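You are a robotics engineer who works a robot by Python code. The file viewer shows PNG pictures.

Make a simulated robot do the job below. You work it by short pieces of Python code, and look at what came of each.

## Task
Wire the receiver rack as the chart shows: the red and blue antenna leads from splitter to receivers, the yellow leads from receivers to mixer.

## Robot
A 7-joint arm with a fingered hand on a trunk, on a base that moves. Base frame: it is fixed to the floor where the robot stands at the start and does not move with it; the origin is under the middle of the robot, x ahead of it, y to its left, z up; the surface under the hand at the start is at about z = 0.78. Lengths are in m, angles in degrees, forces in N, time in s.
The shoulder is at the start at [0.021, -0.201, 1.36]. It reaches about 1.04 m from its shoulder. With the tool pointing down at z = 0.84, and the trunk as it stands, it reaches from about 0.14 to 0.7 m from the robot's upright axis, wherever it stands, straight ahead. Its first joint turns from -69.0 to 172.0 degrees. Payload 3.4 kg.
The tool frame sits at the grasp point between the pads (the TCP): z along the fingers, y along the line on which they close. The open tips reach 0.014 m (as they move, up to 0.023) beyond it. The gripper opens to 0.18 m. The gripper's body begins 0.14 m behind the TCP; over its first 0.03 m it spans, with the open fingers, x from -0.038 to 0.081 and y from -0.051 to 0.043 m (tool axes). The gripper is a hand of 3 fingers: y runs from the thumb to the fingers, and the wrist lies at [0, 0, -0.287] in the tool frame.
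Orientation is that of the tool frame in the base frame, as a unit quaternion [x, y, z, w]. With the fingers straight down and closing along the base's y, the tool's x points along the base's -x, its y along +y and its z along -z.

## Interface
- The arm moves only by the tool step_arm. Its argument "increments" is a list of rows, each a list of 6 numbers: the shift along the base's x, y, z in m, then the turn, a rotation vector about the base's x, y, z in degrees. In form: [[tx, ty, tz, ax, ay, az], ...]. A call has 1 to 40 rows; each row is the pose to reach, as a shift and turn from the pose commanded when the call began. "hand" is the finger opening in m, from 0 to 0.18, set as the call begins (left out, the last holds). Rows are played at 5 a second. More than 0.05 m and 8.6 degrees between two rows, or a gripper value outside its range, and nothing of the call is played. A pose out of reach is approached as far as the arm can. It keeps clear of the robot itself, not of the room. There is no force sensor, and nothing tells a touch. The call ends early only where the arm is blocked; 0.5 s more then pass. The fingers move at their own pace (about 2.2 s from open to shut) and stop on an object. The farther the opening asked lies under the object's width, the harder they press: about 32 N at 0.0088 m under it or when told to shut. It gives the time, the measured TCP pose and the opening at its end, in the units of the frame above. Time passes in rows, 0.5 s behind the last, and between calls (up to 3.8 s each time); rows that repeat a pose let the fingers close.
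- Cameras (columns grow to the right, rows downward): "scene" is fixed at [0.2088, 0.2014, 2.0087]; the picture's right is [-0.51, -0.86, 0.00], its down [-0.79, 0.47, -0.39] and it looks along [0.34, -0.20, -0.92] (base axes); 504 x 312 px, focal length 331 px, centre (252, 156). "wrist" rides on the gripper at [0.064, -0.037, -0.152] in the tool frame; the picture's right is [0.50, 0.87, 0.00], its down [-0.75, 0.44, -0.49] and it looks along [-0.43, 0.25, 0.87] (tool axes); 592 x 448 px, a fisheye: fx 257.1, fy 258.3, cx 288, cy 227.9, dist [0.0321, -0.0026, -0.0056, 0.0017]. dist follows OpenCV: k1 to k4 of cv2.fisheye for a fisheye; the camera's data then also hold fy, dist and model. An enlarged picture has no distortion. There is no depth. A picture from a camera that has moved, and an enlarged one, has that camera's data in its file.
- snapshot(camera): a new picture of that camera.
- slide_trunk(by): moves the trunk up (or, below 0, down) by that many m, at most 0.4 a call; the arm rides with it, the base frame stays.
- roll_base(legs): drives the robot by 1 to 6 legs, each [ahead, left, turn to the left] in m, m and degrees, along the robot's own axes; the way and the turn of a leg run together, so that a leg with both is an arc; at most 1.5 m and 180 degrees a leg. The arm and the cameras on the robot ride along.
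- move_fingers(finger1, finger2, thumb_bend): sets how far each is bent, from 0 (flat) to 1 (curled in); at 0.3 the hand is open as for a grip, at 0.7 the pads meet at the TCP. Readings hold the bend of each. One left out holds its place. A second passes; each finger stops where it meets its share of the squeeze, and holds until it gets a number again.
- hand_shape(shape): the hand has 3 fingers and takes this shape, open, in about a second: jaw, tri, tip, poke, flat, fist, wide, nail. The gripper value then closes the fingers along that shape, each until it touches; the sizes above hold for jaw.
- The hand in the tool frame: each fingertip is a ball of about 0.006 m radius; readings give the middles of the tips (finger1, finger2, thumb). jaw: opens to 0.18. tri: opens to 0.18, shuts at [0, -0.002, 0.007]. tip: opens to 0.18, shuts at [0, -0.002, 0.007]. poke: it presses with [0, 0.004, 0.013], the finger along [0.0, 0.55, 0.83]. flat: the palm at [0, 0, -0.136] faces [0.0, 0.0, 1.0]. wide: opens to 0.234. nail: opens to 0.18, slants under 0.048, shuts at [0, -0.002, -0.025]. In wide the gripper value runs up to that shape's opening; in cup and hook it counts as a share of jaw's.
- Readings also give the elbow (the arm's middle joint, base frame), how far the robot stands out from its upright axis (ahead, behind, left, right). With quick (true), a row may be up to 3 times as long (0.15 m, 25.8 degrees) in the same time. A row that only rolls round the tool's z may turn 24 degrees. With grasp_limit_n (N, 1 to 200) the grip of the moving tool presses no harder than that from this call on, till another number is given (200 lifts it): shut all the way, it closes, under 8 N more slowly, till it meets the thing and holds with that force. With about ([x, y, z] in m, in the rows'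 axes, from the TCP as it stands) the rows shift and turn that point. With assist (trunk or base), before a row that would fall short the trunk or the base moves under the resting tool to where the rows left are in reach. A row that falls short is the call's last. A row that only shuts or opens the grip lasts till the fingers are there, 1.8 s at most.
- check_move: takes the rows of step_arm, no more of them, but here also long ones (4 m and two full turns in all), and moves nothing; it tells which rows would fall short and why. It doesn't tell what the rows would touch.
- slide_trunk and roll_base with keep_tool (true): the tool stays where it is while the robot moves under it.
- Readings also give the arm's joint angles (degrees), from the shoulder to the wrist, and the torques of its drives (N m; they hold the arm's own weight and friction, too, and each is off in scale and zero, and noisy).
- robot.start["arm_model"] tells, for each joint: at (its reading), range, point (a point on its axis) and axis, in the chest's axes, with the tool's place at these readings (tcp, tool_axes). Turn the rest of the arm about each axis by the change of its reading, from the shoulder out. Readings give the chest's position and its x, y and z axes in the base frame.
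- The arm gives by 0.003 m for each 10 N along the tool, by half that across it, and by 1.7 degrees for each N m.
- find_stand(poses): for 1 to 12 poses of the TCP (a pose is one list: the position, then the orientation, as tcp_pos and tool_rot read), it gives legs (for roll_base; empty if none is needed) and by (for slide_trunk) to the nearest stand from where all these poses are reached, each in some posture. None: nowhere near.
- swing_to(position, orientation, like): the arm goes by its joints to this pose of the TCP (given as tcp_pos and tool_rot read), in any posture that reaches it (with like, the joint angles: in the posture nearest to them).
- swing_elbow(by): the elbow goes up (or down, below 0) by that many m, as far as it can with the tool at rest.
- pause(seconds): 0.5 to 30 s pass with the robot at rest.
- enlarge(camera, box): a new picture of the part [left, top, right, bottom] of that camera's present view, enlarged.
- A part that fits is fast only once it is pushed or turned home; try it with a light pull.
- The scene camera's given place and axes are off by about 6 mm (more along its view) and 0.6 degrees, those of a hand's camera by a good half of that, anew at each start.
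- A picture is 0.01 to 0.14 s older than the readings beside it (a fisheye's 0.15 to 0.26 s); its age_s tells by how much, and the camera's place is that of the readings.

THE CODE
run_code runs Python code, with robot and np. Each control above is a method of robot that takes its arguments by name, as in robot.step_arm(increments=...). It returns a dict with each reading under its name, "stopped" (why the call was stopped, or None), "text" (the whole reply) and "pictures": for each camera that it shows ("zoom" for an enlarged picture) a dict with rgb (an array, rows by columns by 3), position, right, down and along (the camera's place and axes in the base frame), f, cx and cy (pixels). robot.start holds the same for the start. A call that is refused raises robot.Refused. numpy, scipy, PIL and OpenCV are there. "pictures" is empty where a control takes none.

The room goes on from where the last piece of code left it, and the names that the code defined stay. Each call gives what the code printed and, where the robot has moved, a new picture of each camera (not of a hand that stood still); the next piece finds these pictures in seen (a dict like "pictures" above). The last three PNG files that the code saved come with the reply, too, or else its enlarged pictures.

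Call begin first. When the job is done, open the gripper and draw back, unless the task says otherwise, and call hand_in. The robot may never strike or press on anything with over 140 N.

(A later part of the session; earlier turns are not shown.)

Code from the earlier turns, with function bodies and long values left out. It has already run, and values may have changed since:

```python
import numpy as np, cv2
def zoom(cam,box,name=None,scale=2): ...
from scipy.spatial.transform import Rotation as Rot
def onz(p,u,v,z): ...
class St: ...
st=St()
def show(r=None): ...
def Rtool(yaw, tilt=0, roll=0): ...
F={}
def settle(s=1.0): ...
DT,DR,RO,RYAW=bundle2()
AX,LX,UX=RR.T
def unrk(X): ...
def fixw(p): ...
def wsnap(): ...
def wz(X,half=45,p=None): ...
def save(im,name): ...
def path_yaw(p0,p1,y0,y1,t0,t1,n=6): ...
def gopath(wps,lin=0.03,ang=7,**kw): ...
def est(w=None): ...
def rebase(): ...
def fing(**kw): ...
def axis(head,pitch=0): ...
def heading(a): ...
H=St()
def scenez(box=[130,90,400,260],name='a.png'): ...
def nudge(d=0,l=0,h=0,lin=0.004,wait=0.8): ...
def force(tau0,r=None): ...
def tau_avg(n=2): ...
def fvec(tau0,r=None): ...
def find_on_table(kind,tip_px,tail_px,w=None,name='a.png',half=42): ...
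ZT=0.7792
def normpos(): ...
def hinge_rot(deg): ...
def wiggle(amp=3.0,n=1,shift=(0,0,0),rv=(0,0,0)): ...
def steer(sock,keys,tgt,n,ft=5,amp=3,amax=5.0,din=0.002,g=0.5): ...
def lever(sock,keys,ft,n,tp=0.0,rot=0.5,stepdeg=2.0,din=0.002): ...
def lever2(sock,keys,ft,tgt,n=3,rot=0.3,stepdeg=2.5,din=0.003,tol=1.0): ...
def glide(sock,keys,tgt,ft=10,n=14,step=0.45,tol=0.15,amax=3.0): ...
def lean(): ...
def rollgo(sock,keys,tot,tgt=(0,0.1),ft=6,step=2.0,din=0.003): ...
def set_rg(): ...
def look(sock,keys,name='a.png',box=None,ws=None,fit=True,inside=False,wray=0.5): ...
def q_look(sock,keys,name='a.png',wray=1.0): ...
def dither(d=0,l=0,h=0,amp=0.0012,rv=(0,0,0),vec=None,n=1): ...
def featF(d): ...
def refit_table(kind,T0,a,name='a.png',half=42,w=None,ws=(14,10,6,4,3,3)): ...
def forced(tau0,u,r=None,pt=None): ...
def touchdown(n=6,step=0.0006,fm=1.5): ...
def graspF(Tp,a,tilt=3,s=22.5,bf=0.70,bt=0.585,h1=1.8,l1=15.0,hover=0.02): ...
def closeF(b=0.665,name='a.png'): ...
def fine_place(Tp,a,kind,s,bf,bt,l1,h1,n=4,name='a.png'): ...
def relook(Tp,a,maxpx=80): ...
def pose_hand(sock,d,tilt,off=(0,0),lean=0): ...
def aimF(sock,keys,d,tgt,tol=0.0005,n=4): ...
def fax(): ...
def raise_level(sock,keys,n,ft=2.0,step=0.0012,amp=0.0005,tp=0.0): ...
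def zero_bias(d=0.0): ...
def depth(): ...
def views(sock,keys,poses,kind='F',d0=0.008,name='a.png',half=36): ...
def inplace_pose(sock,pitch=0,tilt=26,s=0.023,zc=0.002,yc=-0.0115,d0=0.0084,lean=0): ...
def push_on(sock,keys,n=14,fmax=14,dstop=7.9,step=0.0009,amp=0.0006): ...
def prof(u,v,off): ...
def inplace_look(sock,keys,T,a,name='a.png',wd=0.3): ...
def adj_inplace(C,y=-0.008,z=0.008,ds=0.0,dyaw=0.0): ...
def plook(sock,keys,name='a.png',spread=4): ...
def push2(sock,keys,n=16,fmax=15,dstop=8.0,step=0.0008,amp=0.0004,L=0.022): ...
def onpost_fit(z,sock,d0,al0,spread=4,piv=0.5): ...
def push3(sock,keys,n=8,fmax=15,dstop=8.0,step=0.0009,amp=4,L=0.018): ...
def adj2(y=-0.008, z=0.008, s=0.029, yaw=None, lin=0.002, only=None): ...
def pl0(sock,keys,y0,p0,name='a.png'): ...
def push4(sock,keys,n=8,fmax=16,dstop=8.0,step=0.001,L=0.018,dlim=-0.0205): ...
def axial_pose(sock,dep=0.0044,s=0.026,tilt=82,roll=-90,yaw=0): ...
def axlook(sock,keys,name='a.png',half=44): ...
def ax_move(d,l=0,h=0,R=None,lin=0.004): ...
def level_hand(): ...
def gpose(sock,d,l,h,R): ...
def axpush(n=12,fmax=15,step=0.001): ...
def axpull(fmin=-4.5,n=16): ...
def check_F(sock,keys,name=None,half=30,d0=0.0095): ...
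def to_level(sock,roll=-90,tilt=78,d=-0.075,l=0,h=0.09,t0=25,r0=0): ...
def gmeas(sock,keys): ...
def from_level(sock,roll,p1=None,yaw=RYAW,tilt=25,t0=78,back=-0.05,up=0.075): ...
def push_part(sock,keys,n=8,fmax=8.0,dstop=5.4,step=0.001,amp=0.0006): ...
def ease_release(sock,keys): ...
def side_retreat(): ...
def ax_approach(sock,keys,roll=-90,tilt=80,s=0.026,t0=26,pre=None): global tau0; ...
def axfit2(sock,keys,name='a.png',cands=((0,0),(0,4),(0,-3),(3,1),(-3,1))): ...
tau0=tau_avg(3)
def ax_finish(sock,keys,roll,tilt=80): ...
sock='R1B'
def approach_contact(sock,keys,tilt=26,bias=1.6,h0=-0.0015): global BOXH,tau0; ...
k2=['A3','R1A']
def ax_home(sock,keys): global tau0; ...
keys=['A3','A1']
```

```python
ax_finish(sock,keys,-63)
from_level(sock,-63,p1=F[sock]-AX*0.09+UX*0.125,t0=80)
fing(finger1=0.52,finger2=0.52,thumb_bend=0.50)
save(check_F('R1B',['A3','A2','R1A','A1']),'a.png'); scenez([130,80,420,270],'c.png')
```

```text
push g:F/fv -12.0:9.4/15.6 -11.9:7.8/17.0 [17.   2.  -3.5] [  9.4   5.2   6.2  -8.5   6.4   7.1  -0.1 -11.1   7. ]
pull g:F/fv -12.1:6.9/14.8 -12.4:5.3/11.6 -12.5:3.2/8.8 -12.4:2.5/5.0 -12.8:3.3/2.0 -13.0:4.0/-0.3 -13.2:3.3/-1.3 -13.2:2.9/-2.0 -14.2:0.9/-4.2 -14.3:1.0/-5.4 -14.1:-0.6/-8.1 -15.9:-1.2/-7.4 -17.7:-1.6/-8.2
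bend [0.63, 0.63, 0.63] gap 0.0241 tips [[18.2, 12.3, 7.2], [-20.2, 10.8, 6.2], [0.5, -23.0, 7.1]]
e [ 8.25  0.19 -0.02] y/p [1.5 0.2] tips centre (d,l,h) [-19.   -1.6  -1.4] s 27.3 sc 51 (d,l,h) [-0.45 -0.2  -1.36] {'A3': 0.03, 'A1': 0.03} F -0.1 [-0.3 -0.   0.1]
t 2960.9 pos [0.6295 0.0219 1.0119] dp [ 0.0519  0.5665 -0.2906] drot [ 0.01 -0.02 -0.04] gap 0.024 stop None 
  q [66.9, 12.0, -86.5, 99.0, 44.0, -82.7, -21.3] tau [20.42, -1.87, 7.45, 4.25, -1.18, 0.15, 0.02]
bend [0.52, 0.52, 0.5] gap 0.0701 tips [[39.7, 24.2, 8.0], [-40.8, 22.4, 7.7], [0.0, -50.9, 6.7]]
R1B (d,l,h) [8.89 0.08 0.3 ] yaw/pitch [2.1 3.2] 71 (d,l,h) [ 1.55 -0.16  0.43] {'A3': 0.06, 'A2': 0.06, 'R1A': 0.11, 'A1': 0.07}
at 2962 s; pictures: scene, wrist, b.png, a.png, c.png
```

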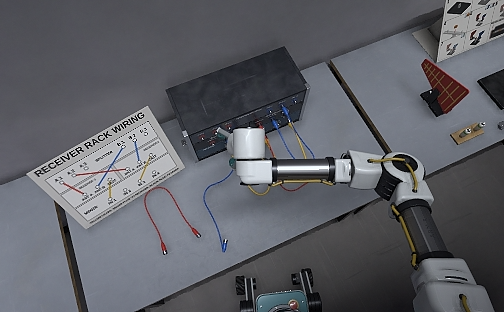

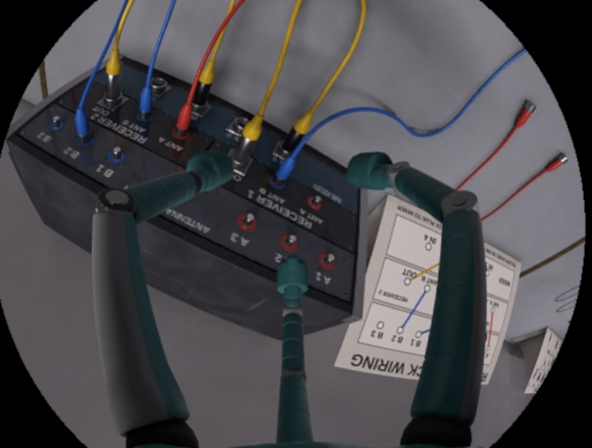

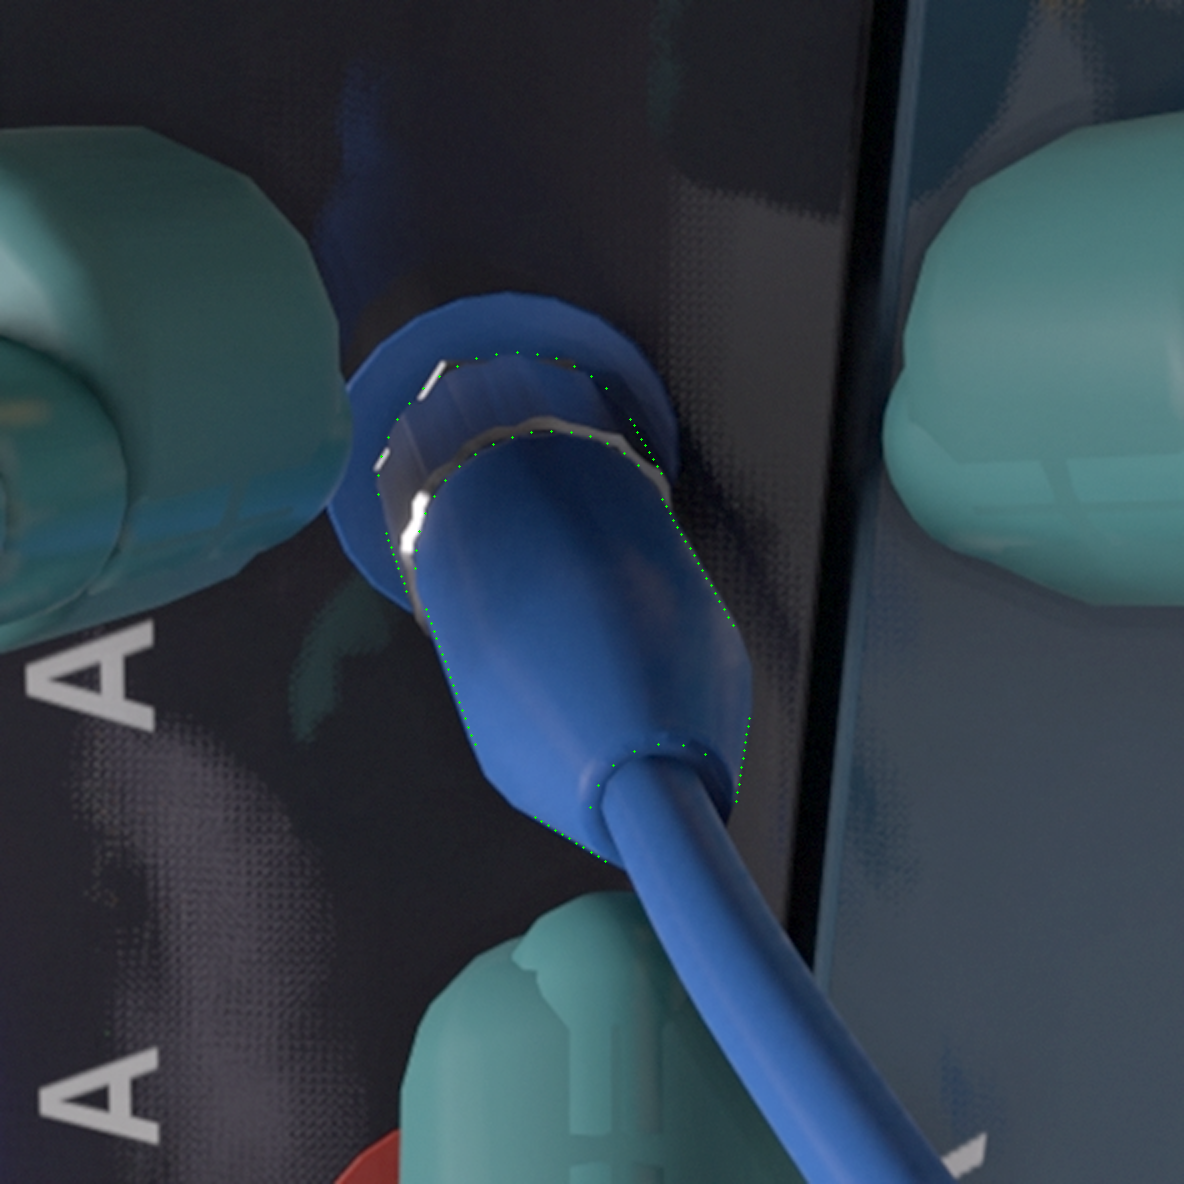

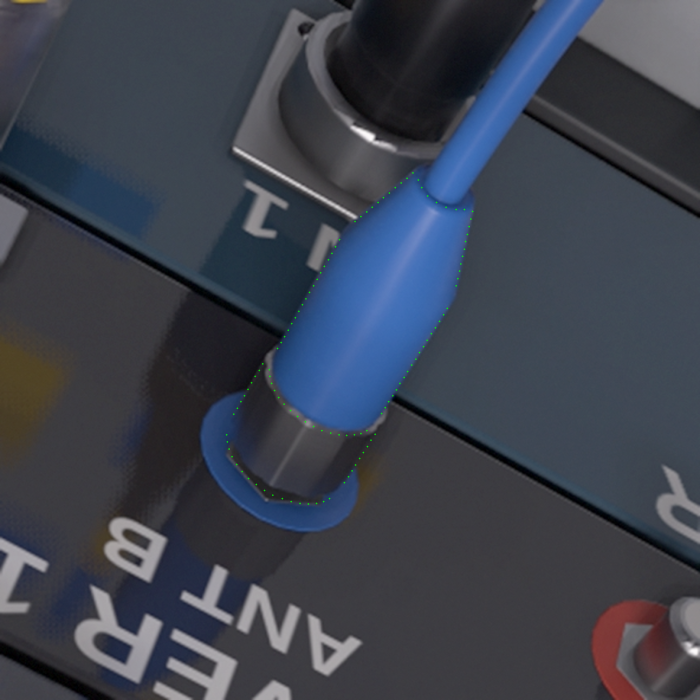

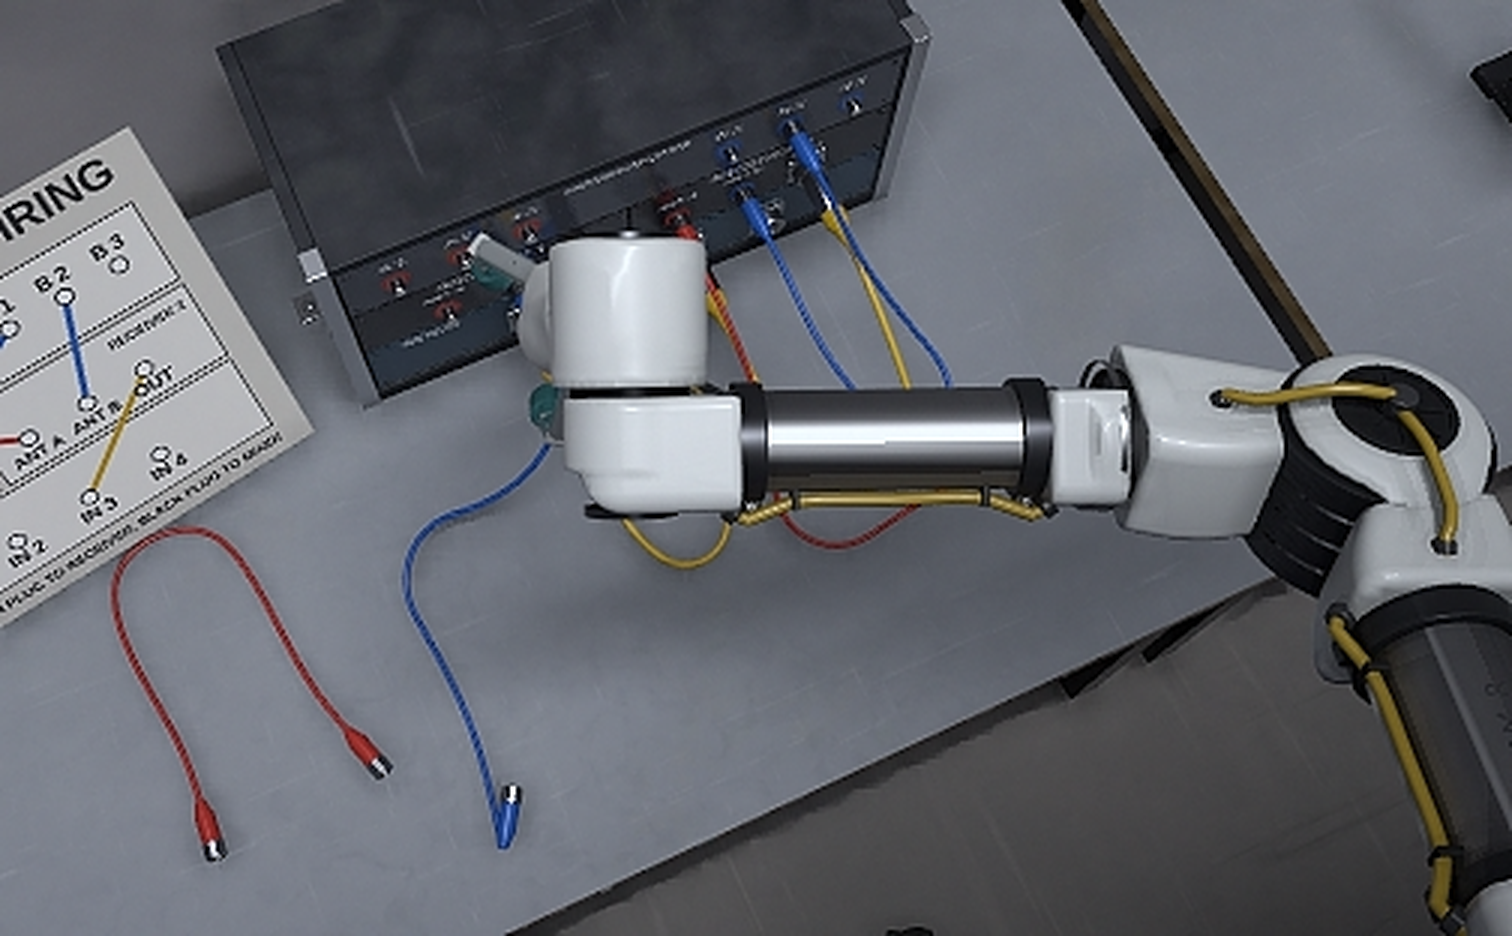

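```python
import inspect,time
sock='R1B'; H.col='b'; H.e=np.array([0.0089,0,0]); H.al=np.array([1.,0,0]); keys=['A3','R1A','A2']
ax_approach(sock,keys,roll=-63,t0=25)
```

```text
t 2966.7 pos [0.6393 0.0207 0.9633] dp [-0.6264  1.3746  0.9264] drot [-0.03 -0.03 -0.13] gap 0.0702 stop None 
  q [59.3, 13.7, -122.3, 86.2, -35.5, -72.1, -28.0] tau [17.85, -1.25, 5.82, 4.28, -0.71, -0.42, 0.05]
bend [0.63, 0.63, 0.63] gap 0.0236 tips [[18.9, 10.9, 7.4], [-19.0, 11.2, 6.5], [-0.4, -22.1, 7.5]]
g [-57.1  -0.2  30.8] (d,l,h) [-1.17 -0.66 -1.27] {'A3': 0.08, 'R1A': 0.09, 'A2': 0.07}
e [7.99 0.13 0.2 ] y/p [ 2.2 -0. ] tips centre (d,l,h) [-51.9   0.7  -1.2] s 59.8 sc 62 (d,l,h) [ 0.    0.29 -0.4 ] {'A3': 0.01} F 0.8 [-0.6 -0.6 -0.2]
e [7.2  0.05 0.26] y/p [ 2.2 -0. ] tips centre (d,l,h) [-17.9  -0.8  -0.2] s 25.1 sc 80 (d,l,h) [-0.32 -0.83 -1.2 ] {'A3': 0.06, 'A2': 0.06} F 3.1 [ 2.5 -0.5 -0.6]
at 2976 s; pictures: scene, wrist, a.png
```

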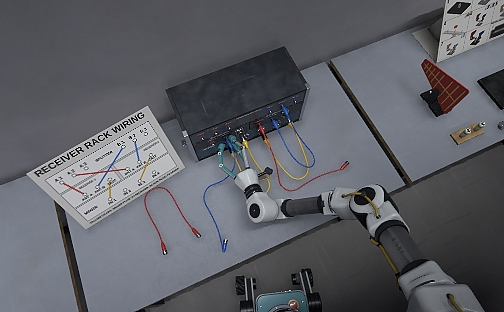

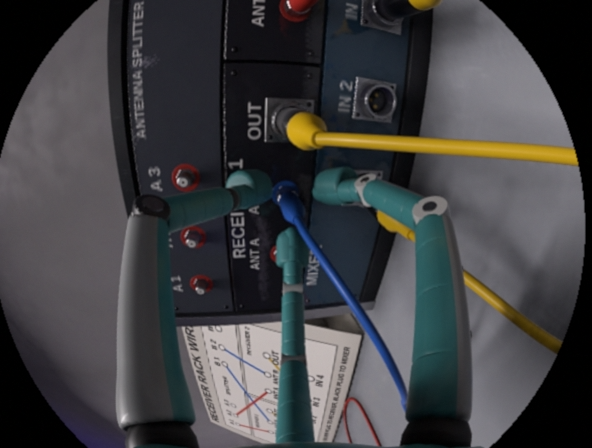

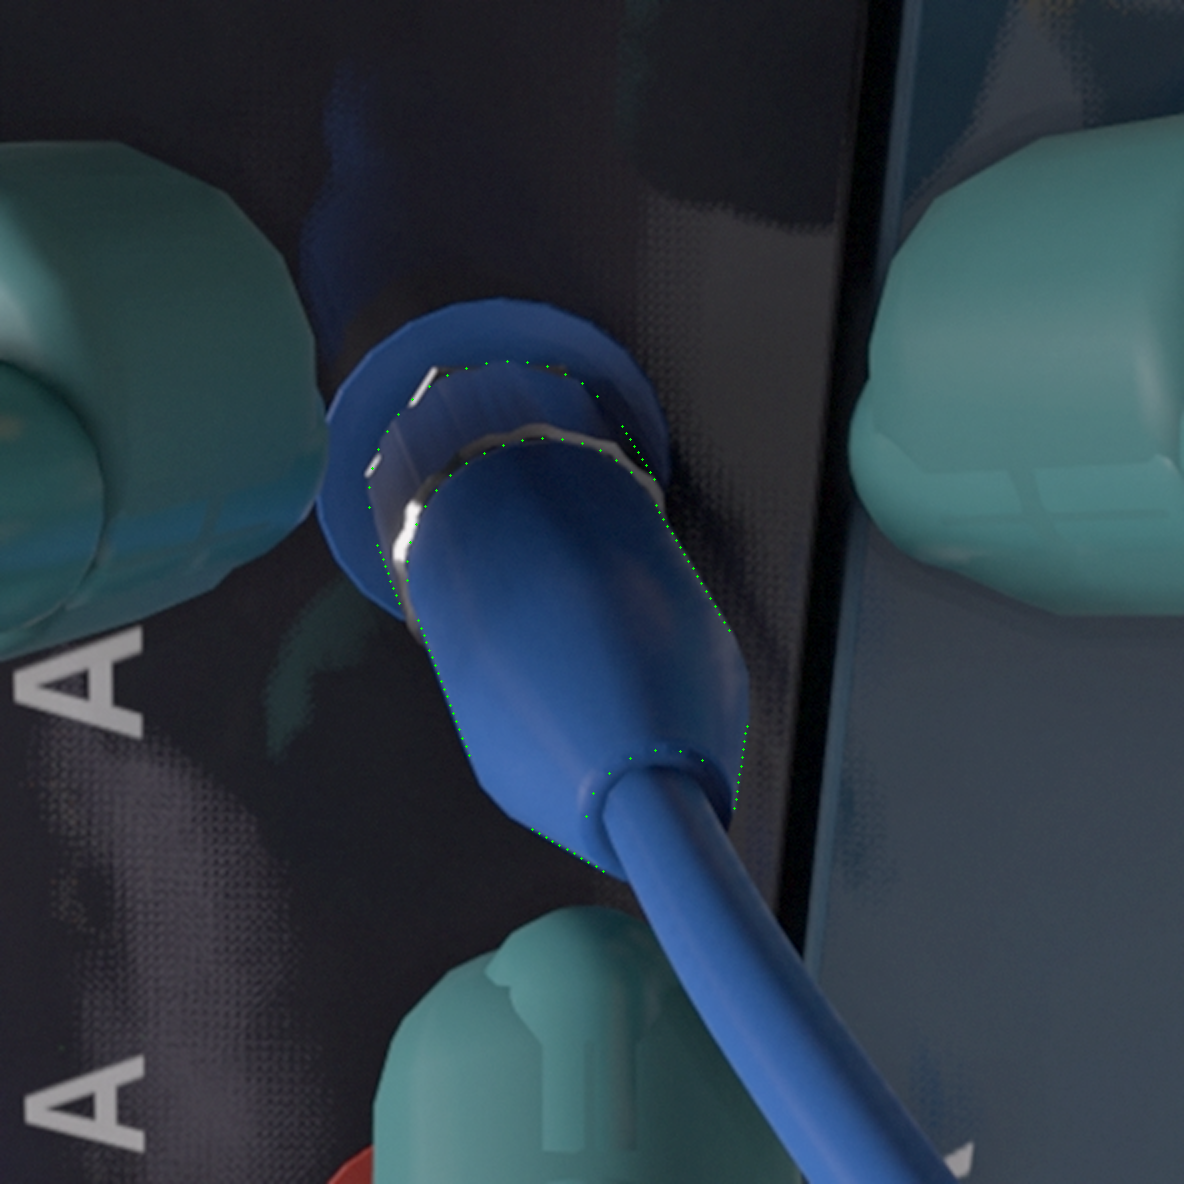

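```python
ax_home(sock,keys)
```

```text
bend [0.66, 0.66, 0.66] gap 0.0119 tips [[13.1, 7.6, 6.9], [-13.6, 7.2, 7.4], [-0.2, -14.8, 6.5]]
bend [0.68, 0.68, 0.69] gap 0.0036 tips [[8.3, 5.7, 7.8], [-8.8, 5.8, 8.5], [0.1, -9.3, 8.0]]
e [ 7.52 -0.02  0.25] y/p [0.3 1.4] g [-18.3  -1.    0.3] s 25.8 sc [31, 18, 31] F -1.1 [ 1.4  0.3 -1.6]
push g:F/fv -17.8:-1.0/3.3 -17.9:-0.3/4.5 -17.6:0.8/6.1 -17.4:1.1/5.8 -16.5:4.9/8.0 -15.9:3.6/6.3 -14.1:2.0/9.1 -13.9:3.2/10.5 -13.6:4.0/13.0 -13.6:4.1/13.0 -13.1:5.0/15.1 -12.9:7.3/17.7 [17.7  1.6 -5.6] [  7.8   7.    8.1  -8.1   7.8   7.9   0.6 -10.3   8.2]
e [ 9.88 -0.4   0.18] y/p [-2.   0.9] g [-14.2  -0.2   0.2] s 24.0 sc [29, 17, 30] F 7.4 [17.7  1.6 -5.6]
at 2992 s; pictures: scene, wrist, a.png
```

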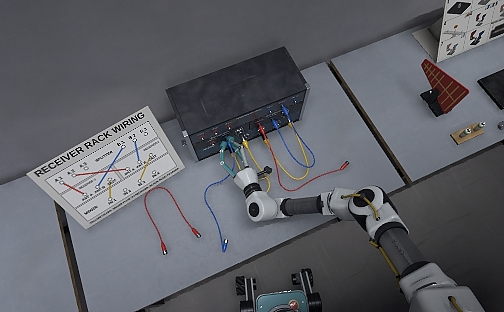

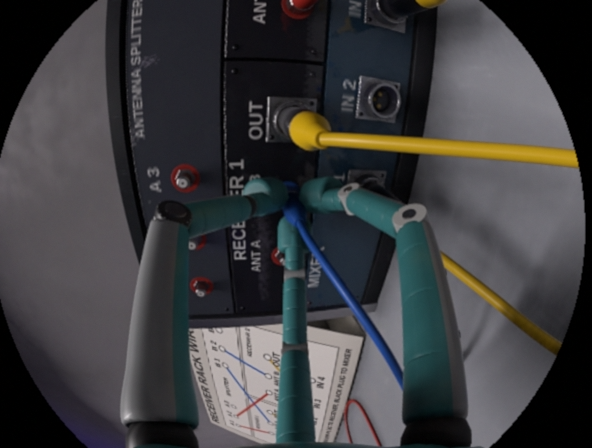

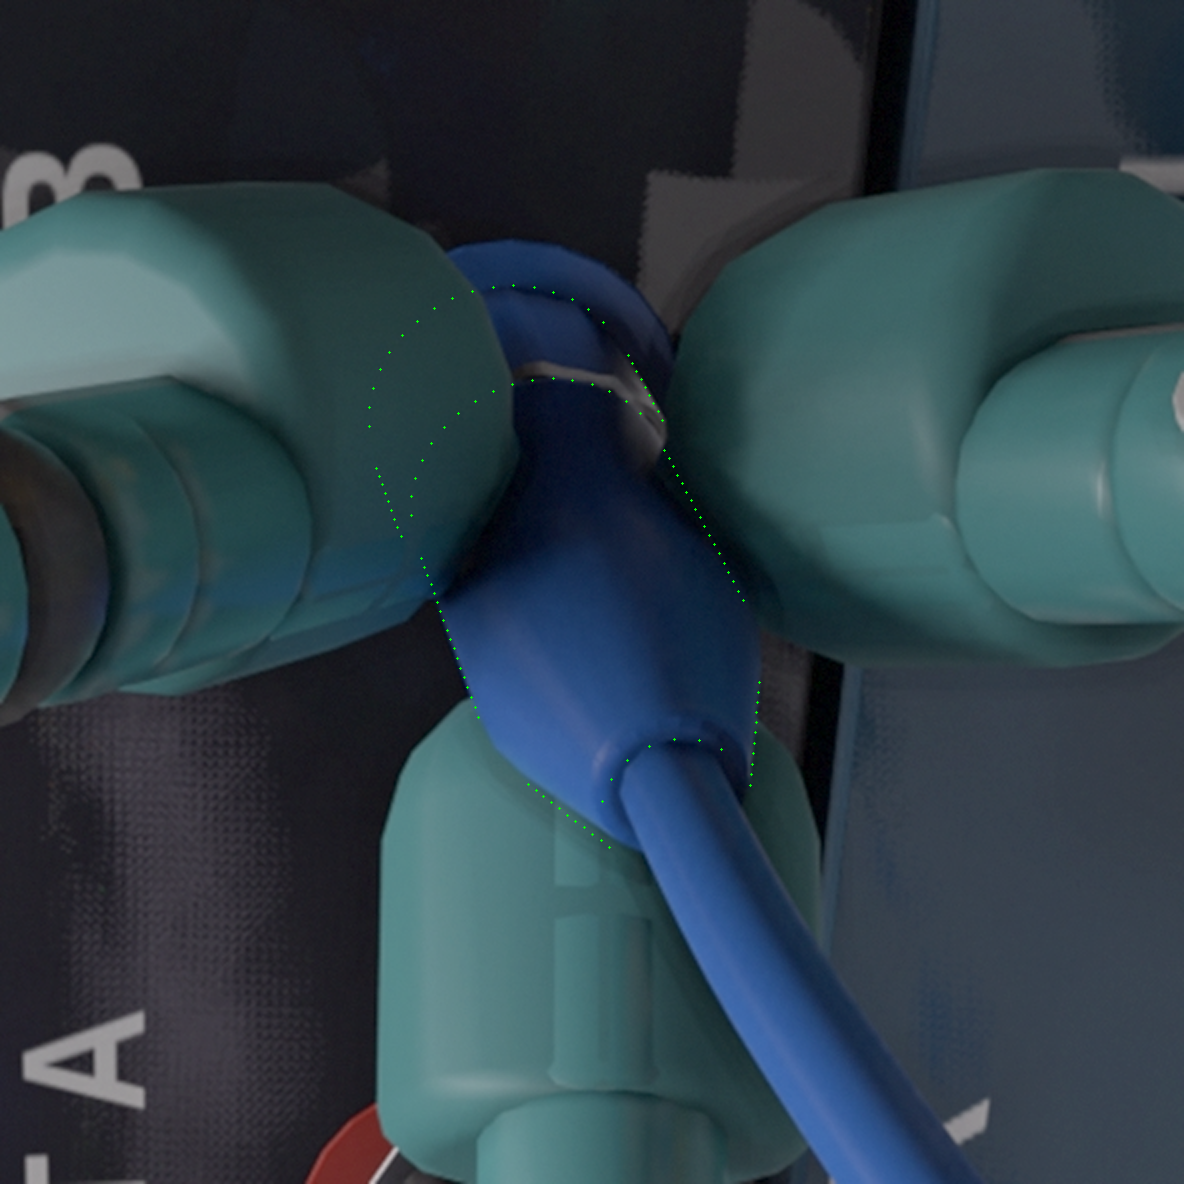

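```python
axpush(n=3,fmax=22)
def ax_unload(n=14,fl=3):
    out=[]
    for i in range(n):
        if fax()<fl: break
        nudge(d=-0.002 if fax()>8 else -0.001,wait=0.5); g=(unrk(est()[0]+est()[1].apply([0,0,0.0073]))-unrk(F[sock]))*1000
        out.append('%.1f:%.1f/%.1f'%(g[0],force(tau0),fvec(tau0)[0]))
    print('unload',' '.join(out))
ax_unload()
fing(finger1=0.63,finger2=0.63,thumb_bend=0.63); settle(0.5); H.e=np.array([0.0098,0,0]); H.al=np.array([1.,0,0]); axlook(sock,keys,'b.png')
```

```text
push g:F/fv -12.7:6.0/18.2 -12.8:8.4/20.4 -11.2:13.4/18.3 [18.3  1.6 -0.7] [  8.5   3.7   7.1  -8.4   4.1   6.   -0.2 -13.    7.5]
unload -11.5:10.9/14.3 -12.1:10.8/11.6 -12.4:7.2/7.1 -12.7:6.5/5.3 -13.2:4.0/2.4 -13.2:4.3/2.5 -13.0:8.9/1.4 -13.6:9.1/0.2 -13.7:6.6/-1.8
bend [0.63, 0.63, 0.63] gap 0.0239 tips [[19.3, 10.7, 7.3], [-18.4, 10.6, 7.3], [0.1, -23.0, 6.9]]
e [ 9.36 -0.04  0.11] y/p [ 0.9 -2.1] tips centre (d,l,h) [-15.   -0.1   0.5] s 24.4 sc 70 (d,l,h) [-0.2  -0.49 -1.27] {'A3': 0.05, 'A2': 0.04} F 0.2 [-0.1 -0.1 -0. ]
at 3008 s; pictures: scene, wrist, b.png
```

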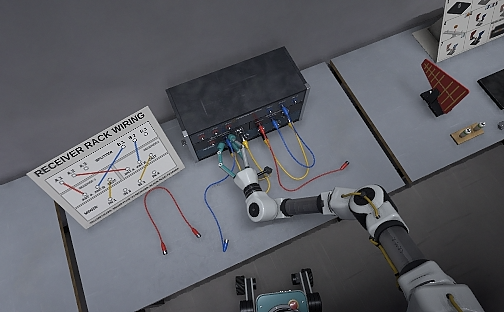

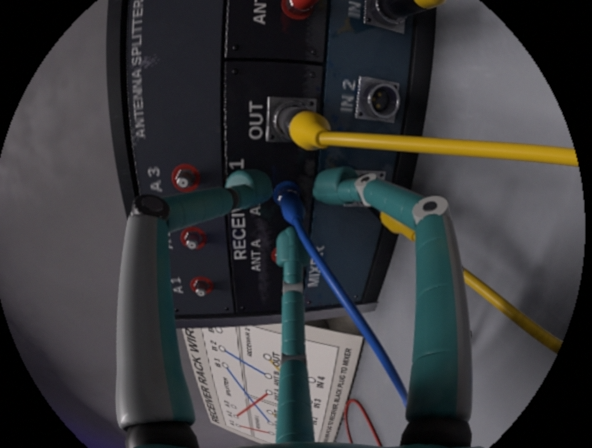

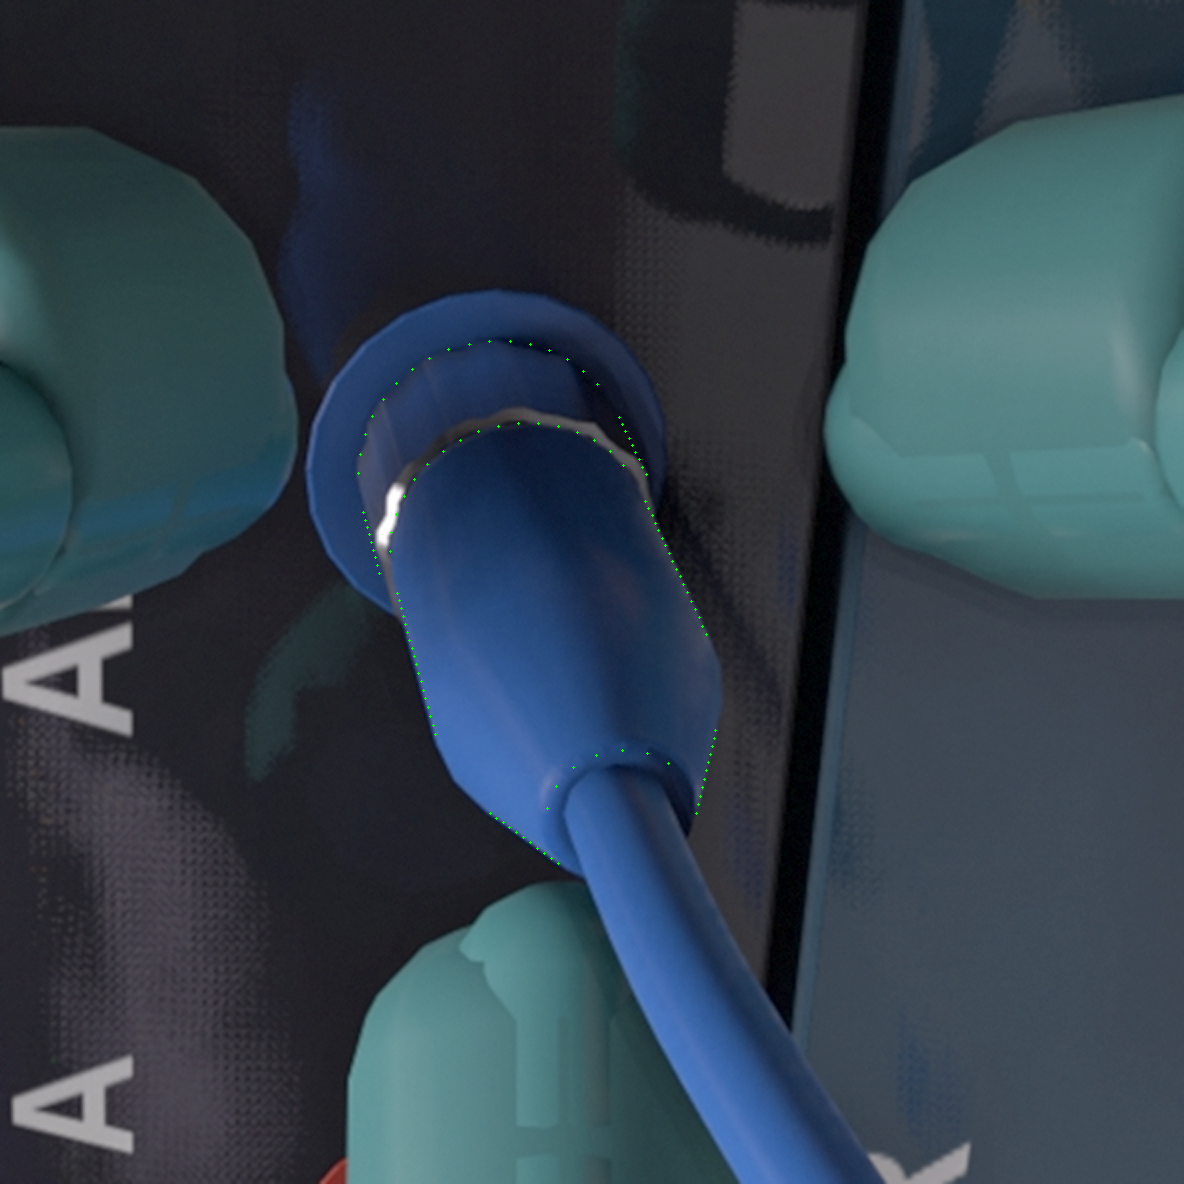

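```python
from_level(sock,-63,p1=F[sock]-AX*0.09+UX*0.125,t0=80); fing(0.52,0.52,0.50) if False else fing(finger1=0.52,finger2=0.52,thumb_bend=0.50)
settle(0.5)
save(check_F(sock,keys),'a.png')
scenez([130,80,420,270],'c.png')
```

```text
t 3017.4 pos [0.6315 0.0232 1.0132] dp [ 0.6072 -0.0033  0.0053] drot [ 0.01 -0.02 -0.  ] gap 0.0238 stop None 
  q [67.1, 11.6, -86.6, 98.9, 44.1, -82.9, -20.9] tau [20.14, -1.85, 7.2, 4.27, -1.11, 0.11, 0.05]
bend [0.52, 0.52, 0.5] gap 0.0703 tips [[41.9, 22.5, 7.5], [-39.9, 22.5, 6.6], [0.4, -52.3, 7.9]]
R1B (d,l,h) [10.04  0.07 -0.06] yaw/pitch [ 0.8 -0.7] 93 (d,l,h) [ 1.5  -0.35  1.55] {'A3': 0.04, 'R1A': 0.05, 'A2': 0.04}
at 3019 s; pictures: scene, wrist, a.png, c.png
```

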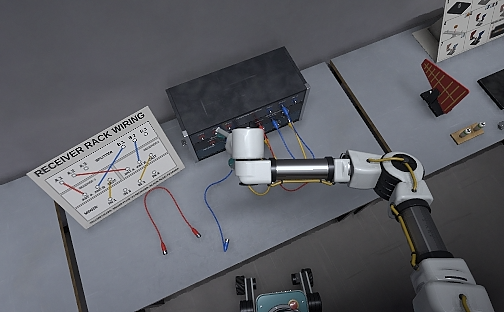

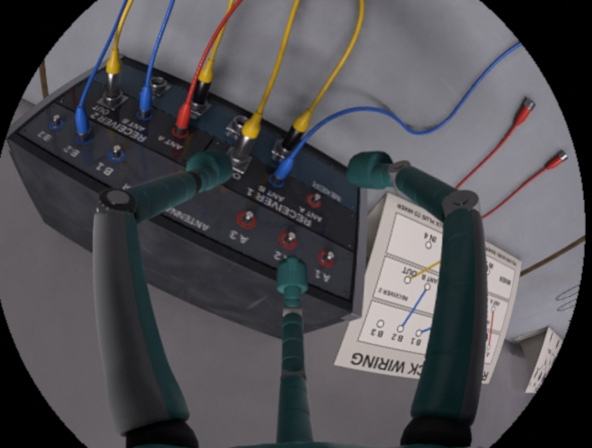

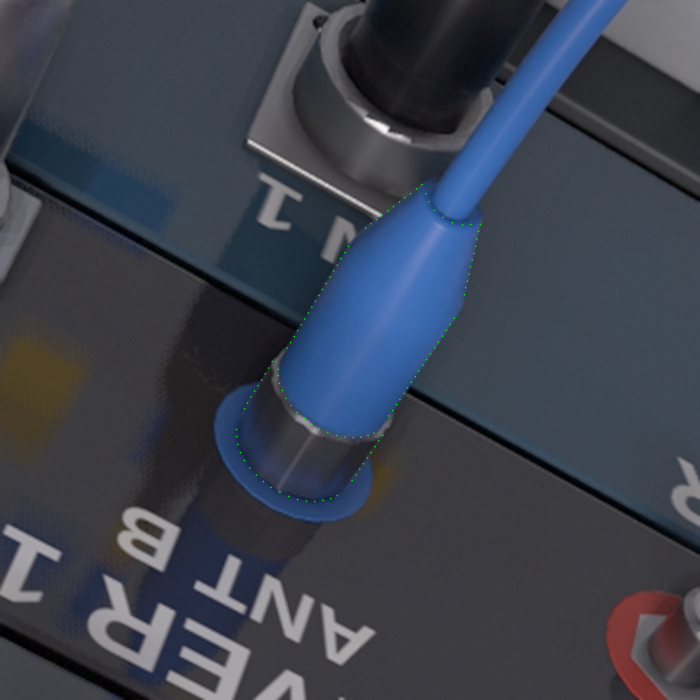

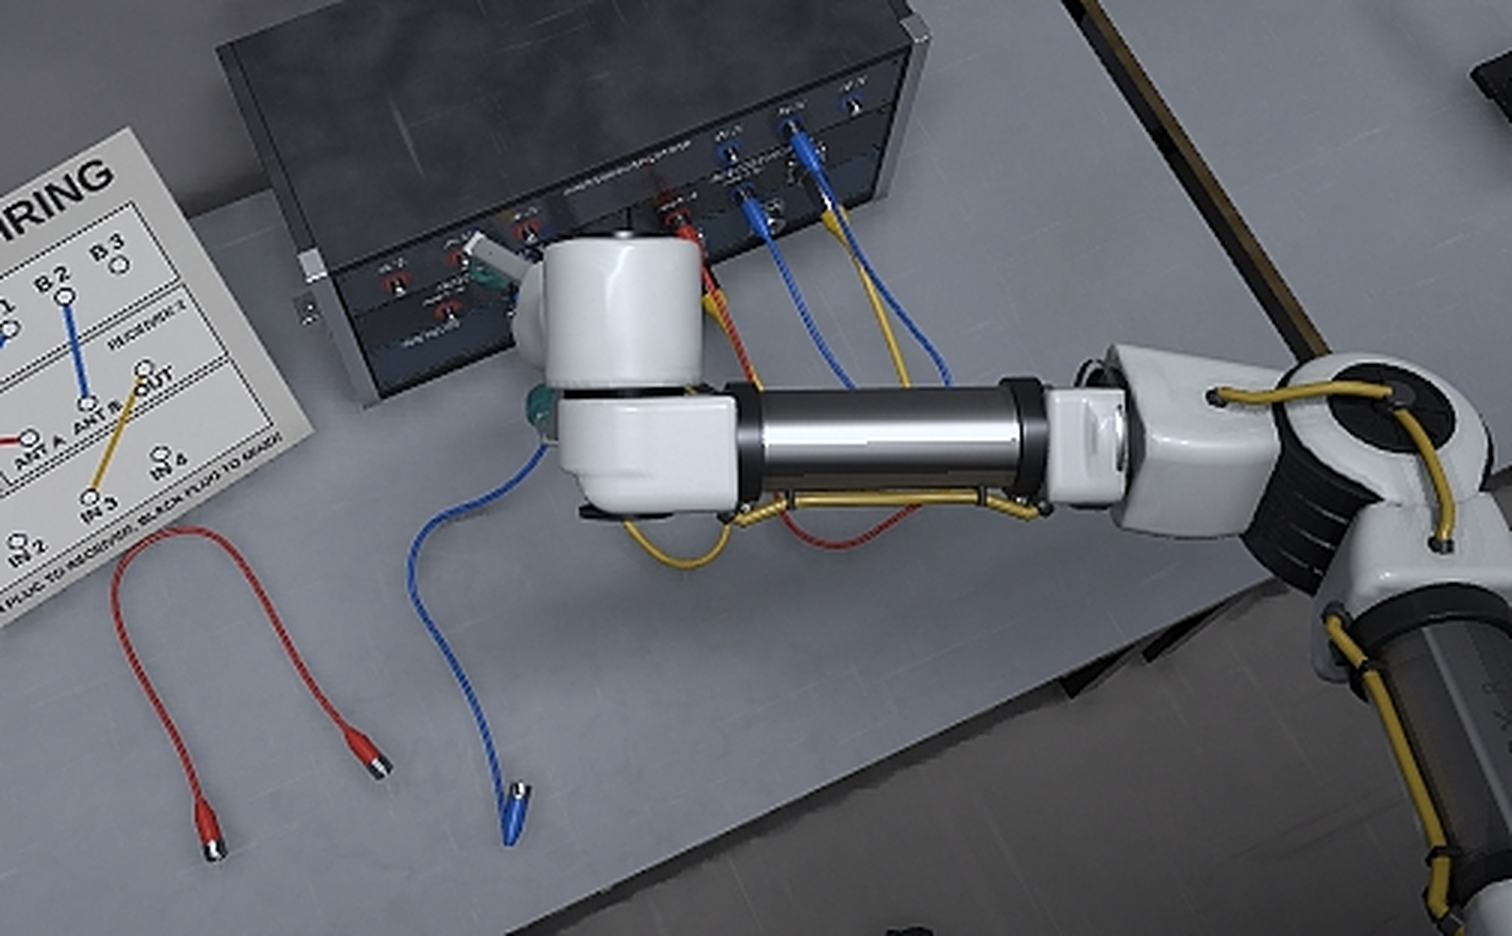

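```python
sc=robot.snapshot(camera='scene')['pictures']['scene']
z=scenez([130,80,420,270],'c.png')
print(z['rgb'].shape)
k=z['rgb'].shape[1]/1512
for nm,uv in dict(btip=(521,785),btail=(508,845),r1tip=(386,773),r1tail=(346,730),r2tip=(217,858),r2tail=(199,797)).items(): print(nm,onz(z,uv[0]*k,uv[1]*k,ZT+0.007).round(3))
print(st.r.keys())
```

```text
(312, 504, 3)
btip [0.419 0.18  0.786]
btail [0.386 0.209 0.786]
r1tip [0.478 0.261 0.786]
r1tail [0.521 0.272 0.786]
r2tip [0.487 0.394 0.786]
r2tail [0.533 0.387 0.786]
dict_keys(['stopped', 'text', 'clock', 'tcp_pos', 'tool_rot', 'finger_gap', 'shape', 'bend', 'fingertips', 'joint angles', 'joint torques', 'elbow', 'trunk travel left (down, up)', 'robot x, y, heading', 'stands out', 'chest position', 'chest axes', 'pictures'])
at 3019 s; pictures: c.png
```

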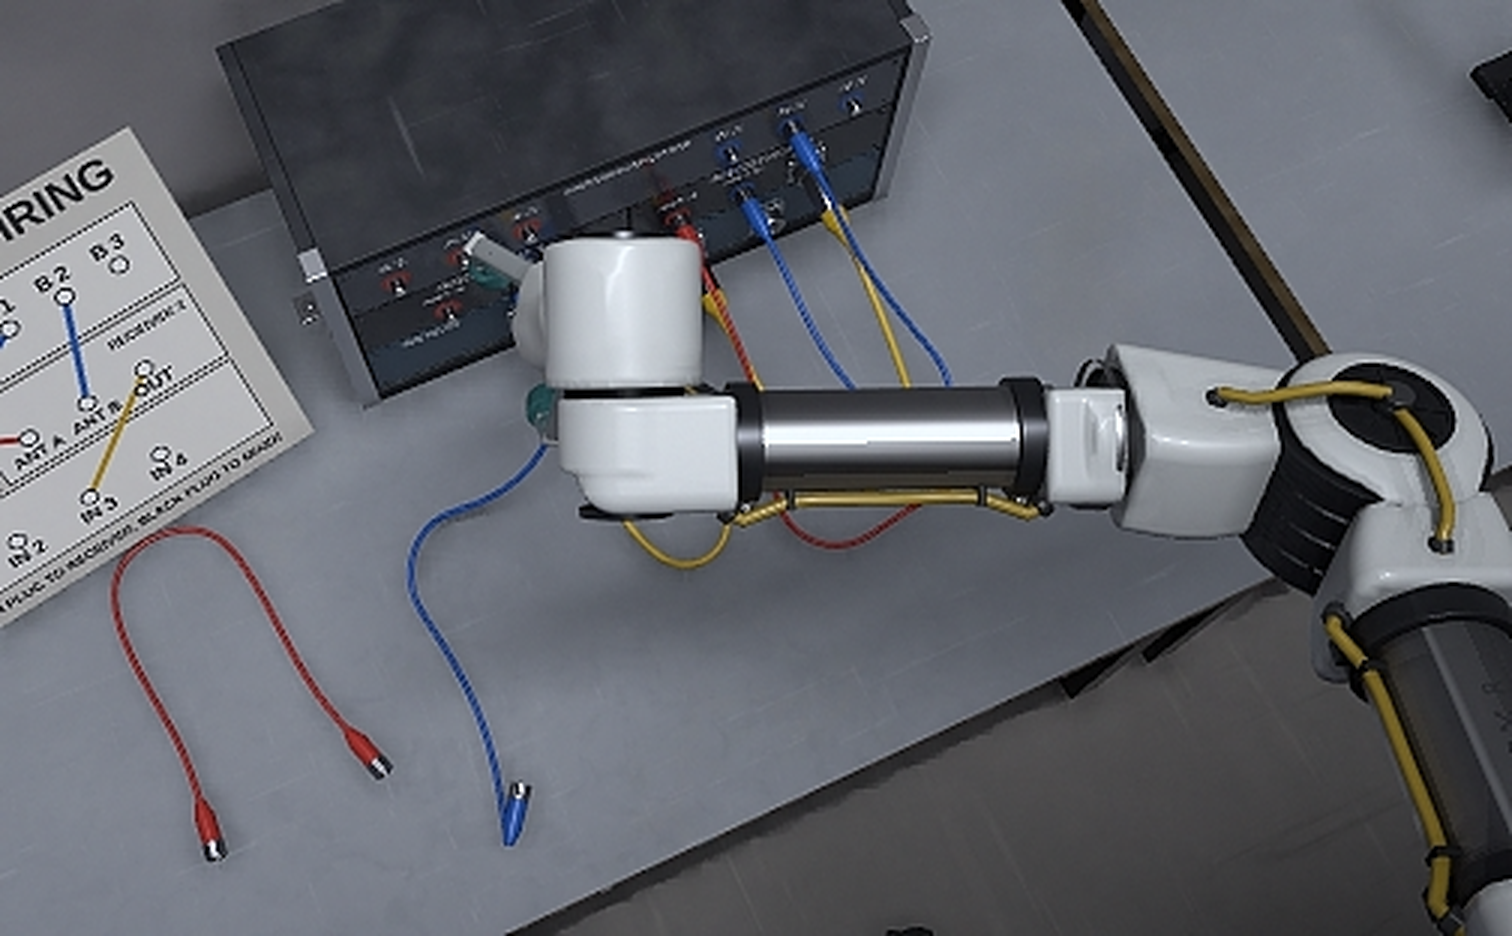

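```python
H.col='b'; H.rg=None; H.kind='F'; BOXH=[236,146,336,246]
wps=path_yaw(st.p,[0.42,0.17,1.0],RYAW,-41,25,3,n=5)+[(np.array([0.40,0.195,0.89]),Rtool(-41,3))]
r=gopath(wps,lin=0.025,ang=6); settle(1); rebase(); show()
w=wsnap(); z=wz(np.array([0.40,0.195,ZT+0.007]),70,w); save(z['rgb'],'a.png')
```

```text
t 3024.3 pos [0.3986 0.1956 0.8906] dp [-0.432   0.5591  0.1551] drot [-0.    0.06  0.04] gap 0.0703 stop None 
  q [59.5, -0.6, -101.5, 107.1, 55.1, -91.5, 37.0] tau [15.83, -4.21, 6.72, 5.36, -0.93, -0.05, 0.05]
at 3024 s; pictures: scene, wrist, a.png
```

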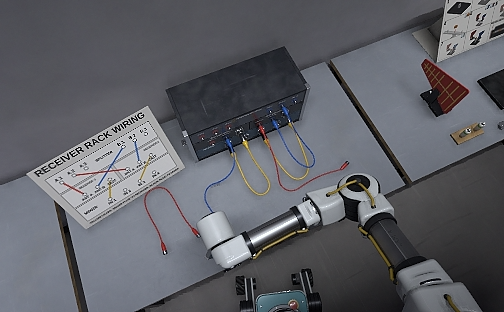

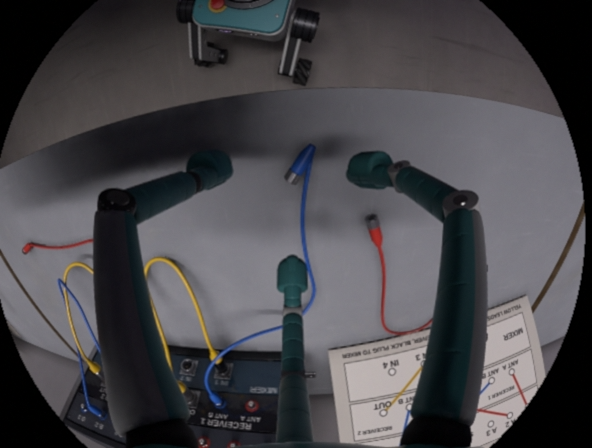

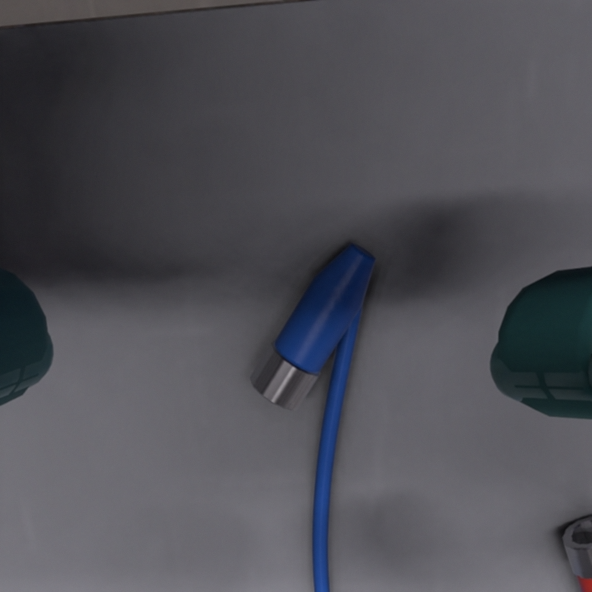

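```python
Tp,a=find_on_table('F',(289,181),(313,146),w,None,half=36); print(Tp,heading(a))
fing(finger1=0.70,finger2=0.70,thumb_bend=0.59)
Tp,a=graspF(Tp,a,s=9,bt=0.59,h1=5.0)
print(Tp, heading(a))
```

```text
fit tip [0.4173 0.1866 0.7866] head -41.7 pitch -0.0 n 108 med 0.2 sd [0.13 0.07 0.29 0.08 0.29]
[0.4173 0.1866 0.7866] -41.678009113054046
bend [0.7, 0.7, 0.59] gap 0.0198 tips [[6.3, 2.4, 6.8], [-5.6, 3.3, 8.0], [-0.1, -31.2, 6.9]]
fit tip [0.4176 0.1853 0.786 ] head -41.7 pitch -0.2 n 116 med 0.39 sd [0.09 0.06 0.18 0.05 0.24]
  tips (s,l,h) [[15.6, 17.3, 6.5], [4.4, 17.4, 7.0], [9.7, -17.6, 6.9]] head -42.4 dyaw -0.4 z 0.7858 sc 81
  tips (s,l,h) [[14.3, 16.9, 6.6], [3.1, 18.0, 7.1], [5.4, -17.4, 7.1]] head -47.4 dyaw -5.5 z 0.7858 sc 9
  tips (s,l,h) [[15.3, 14.7, 4.8], [4.0, 14.3, 5.4], [10.9, -20.5, 5.1]] head -45.1 dyaw 2.1 z 0.7858 sc 10
  tips (s,l,h) [[13.0, 15.5, 5.0], [1.9, 13.7, 5.5], [13.0, -20.0, 5.3]] head -36.0 dyaw 9.2 z 0.7858 sc 15
  tips (s,l,h) [[12.5, 14.8, 5.7], [1.3, 13.4, 6.3], [11.3, -20.6, 5.9]] head -28.6 dyaw 7.1 z 0.7859 sc 48
[[0.0063, 0.0024, 0.0068], [-0.0061, 0.0018, 0.007], [-0.0001, -0.0312, 0.0069]] [12.279  12.7301 12.5106]
[0.4187 0.1858 0.7859] -28.594350821893258
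at 3039 s; pictures: scene, wrist, a.png
```

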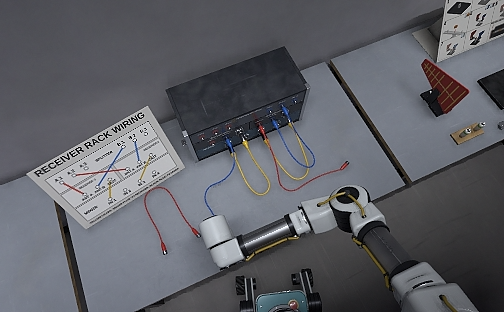

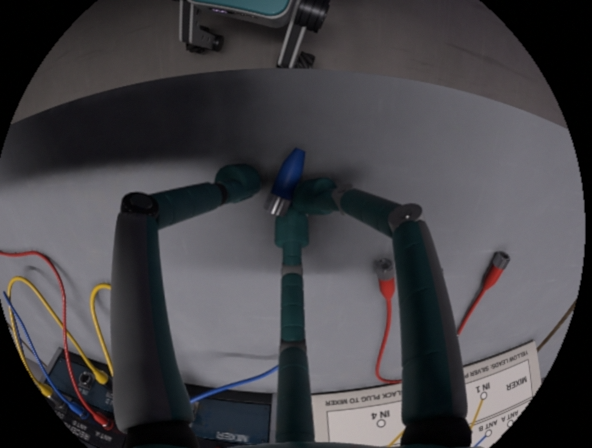

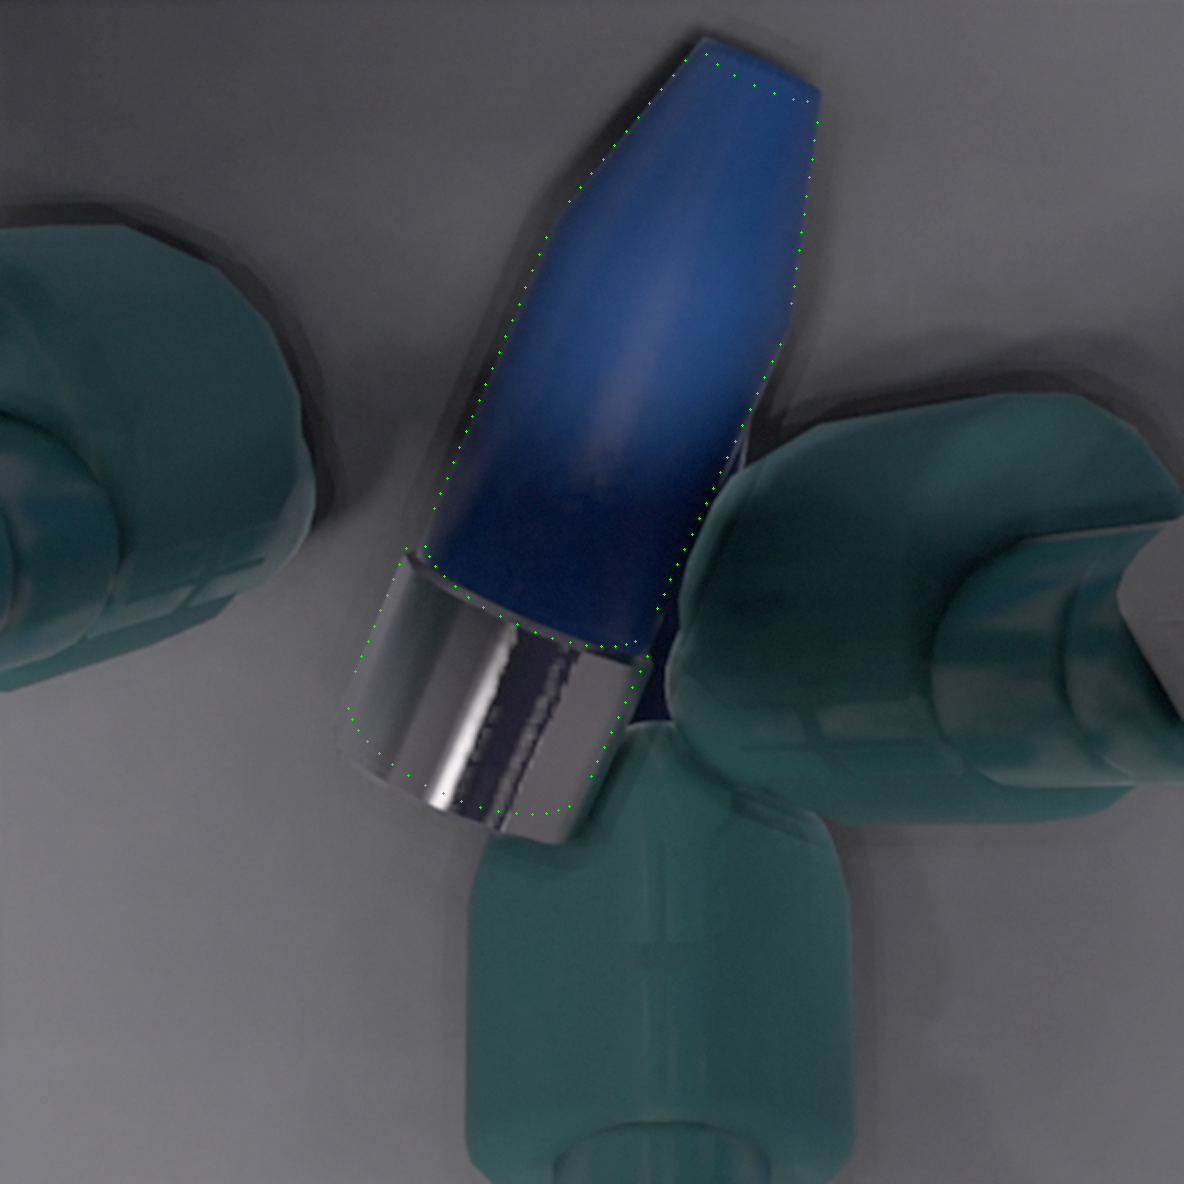

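```python
def sweep(piv,ang,n=6,shift=(0,0,0),lin=0.004):
    p0,R0=st.p.copy(),st.R; wps=[]
    for k in range(1,n+1):
        dR=Rot.from_euler('z',ang*k/n,degrees=True); wps.append((piv+dR.apply(p0-piv)+np.array(shift)*k/n,dR*R0))
    r=gopath(wps,lin=lin,ang=2.5); settle(0.8); return r
piv=Tp-axis(heading(a))*0.044
sweep(piv,-45,shift=(0.002,0,0))
z=fixw(zoom('wrist',BOXH)); save(z['rgb'],'a.png'); print(st.r['fingertips'])
```

```text
[[0.0064, 0.0041, 0.0074], [-0.0055, 0.0047, 0.007], [0.0001, -0.0308, 0.0079]]
at 3044 s; pictures: scene, wrist, a.png
```

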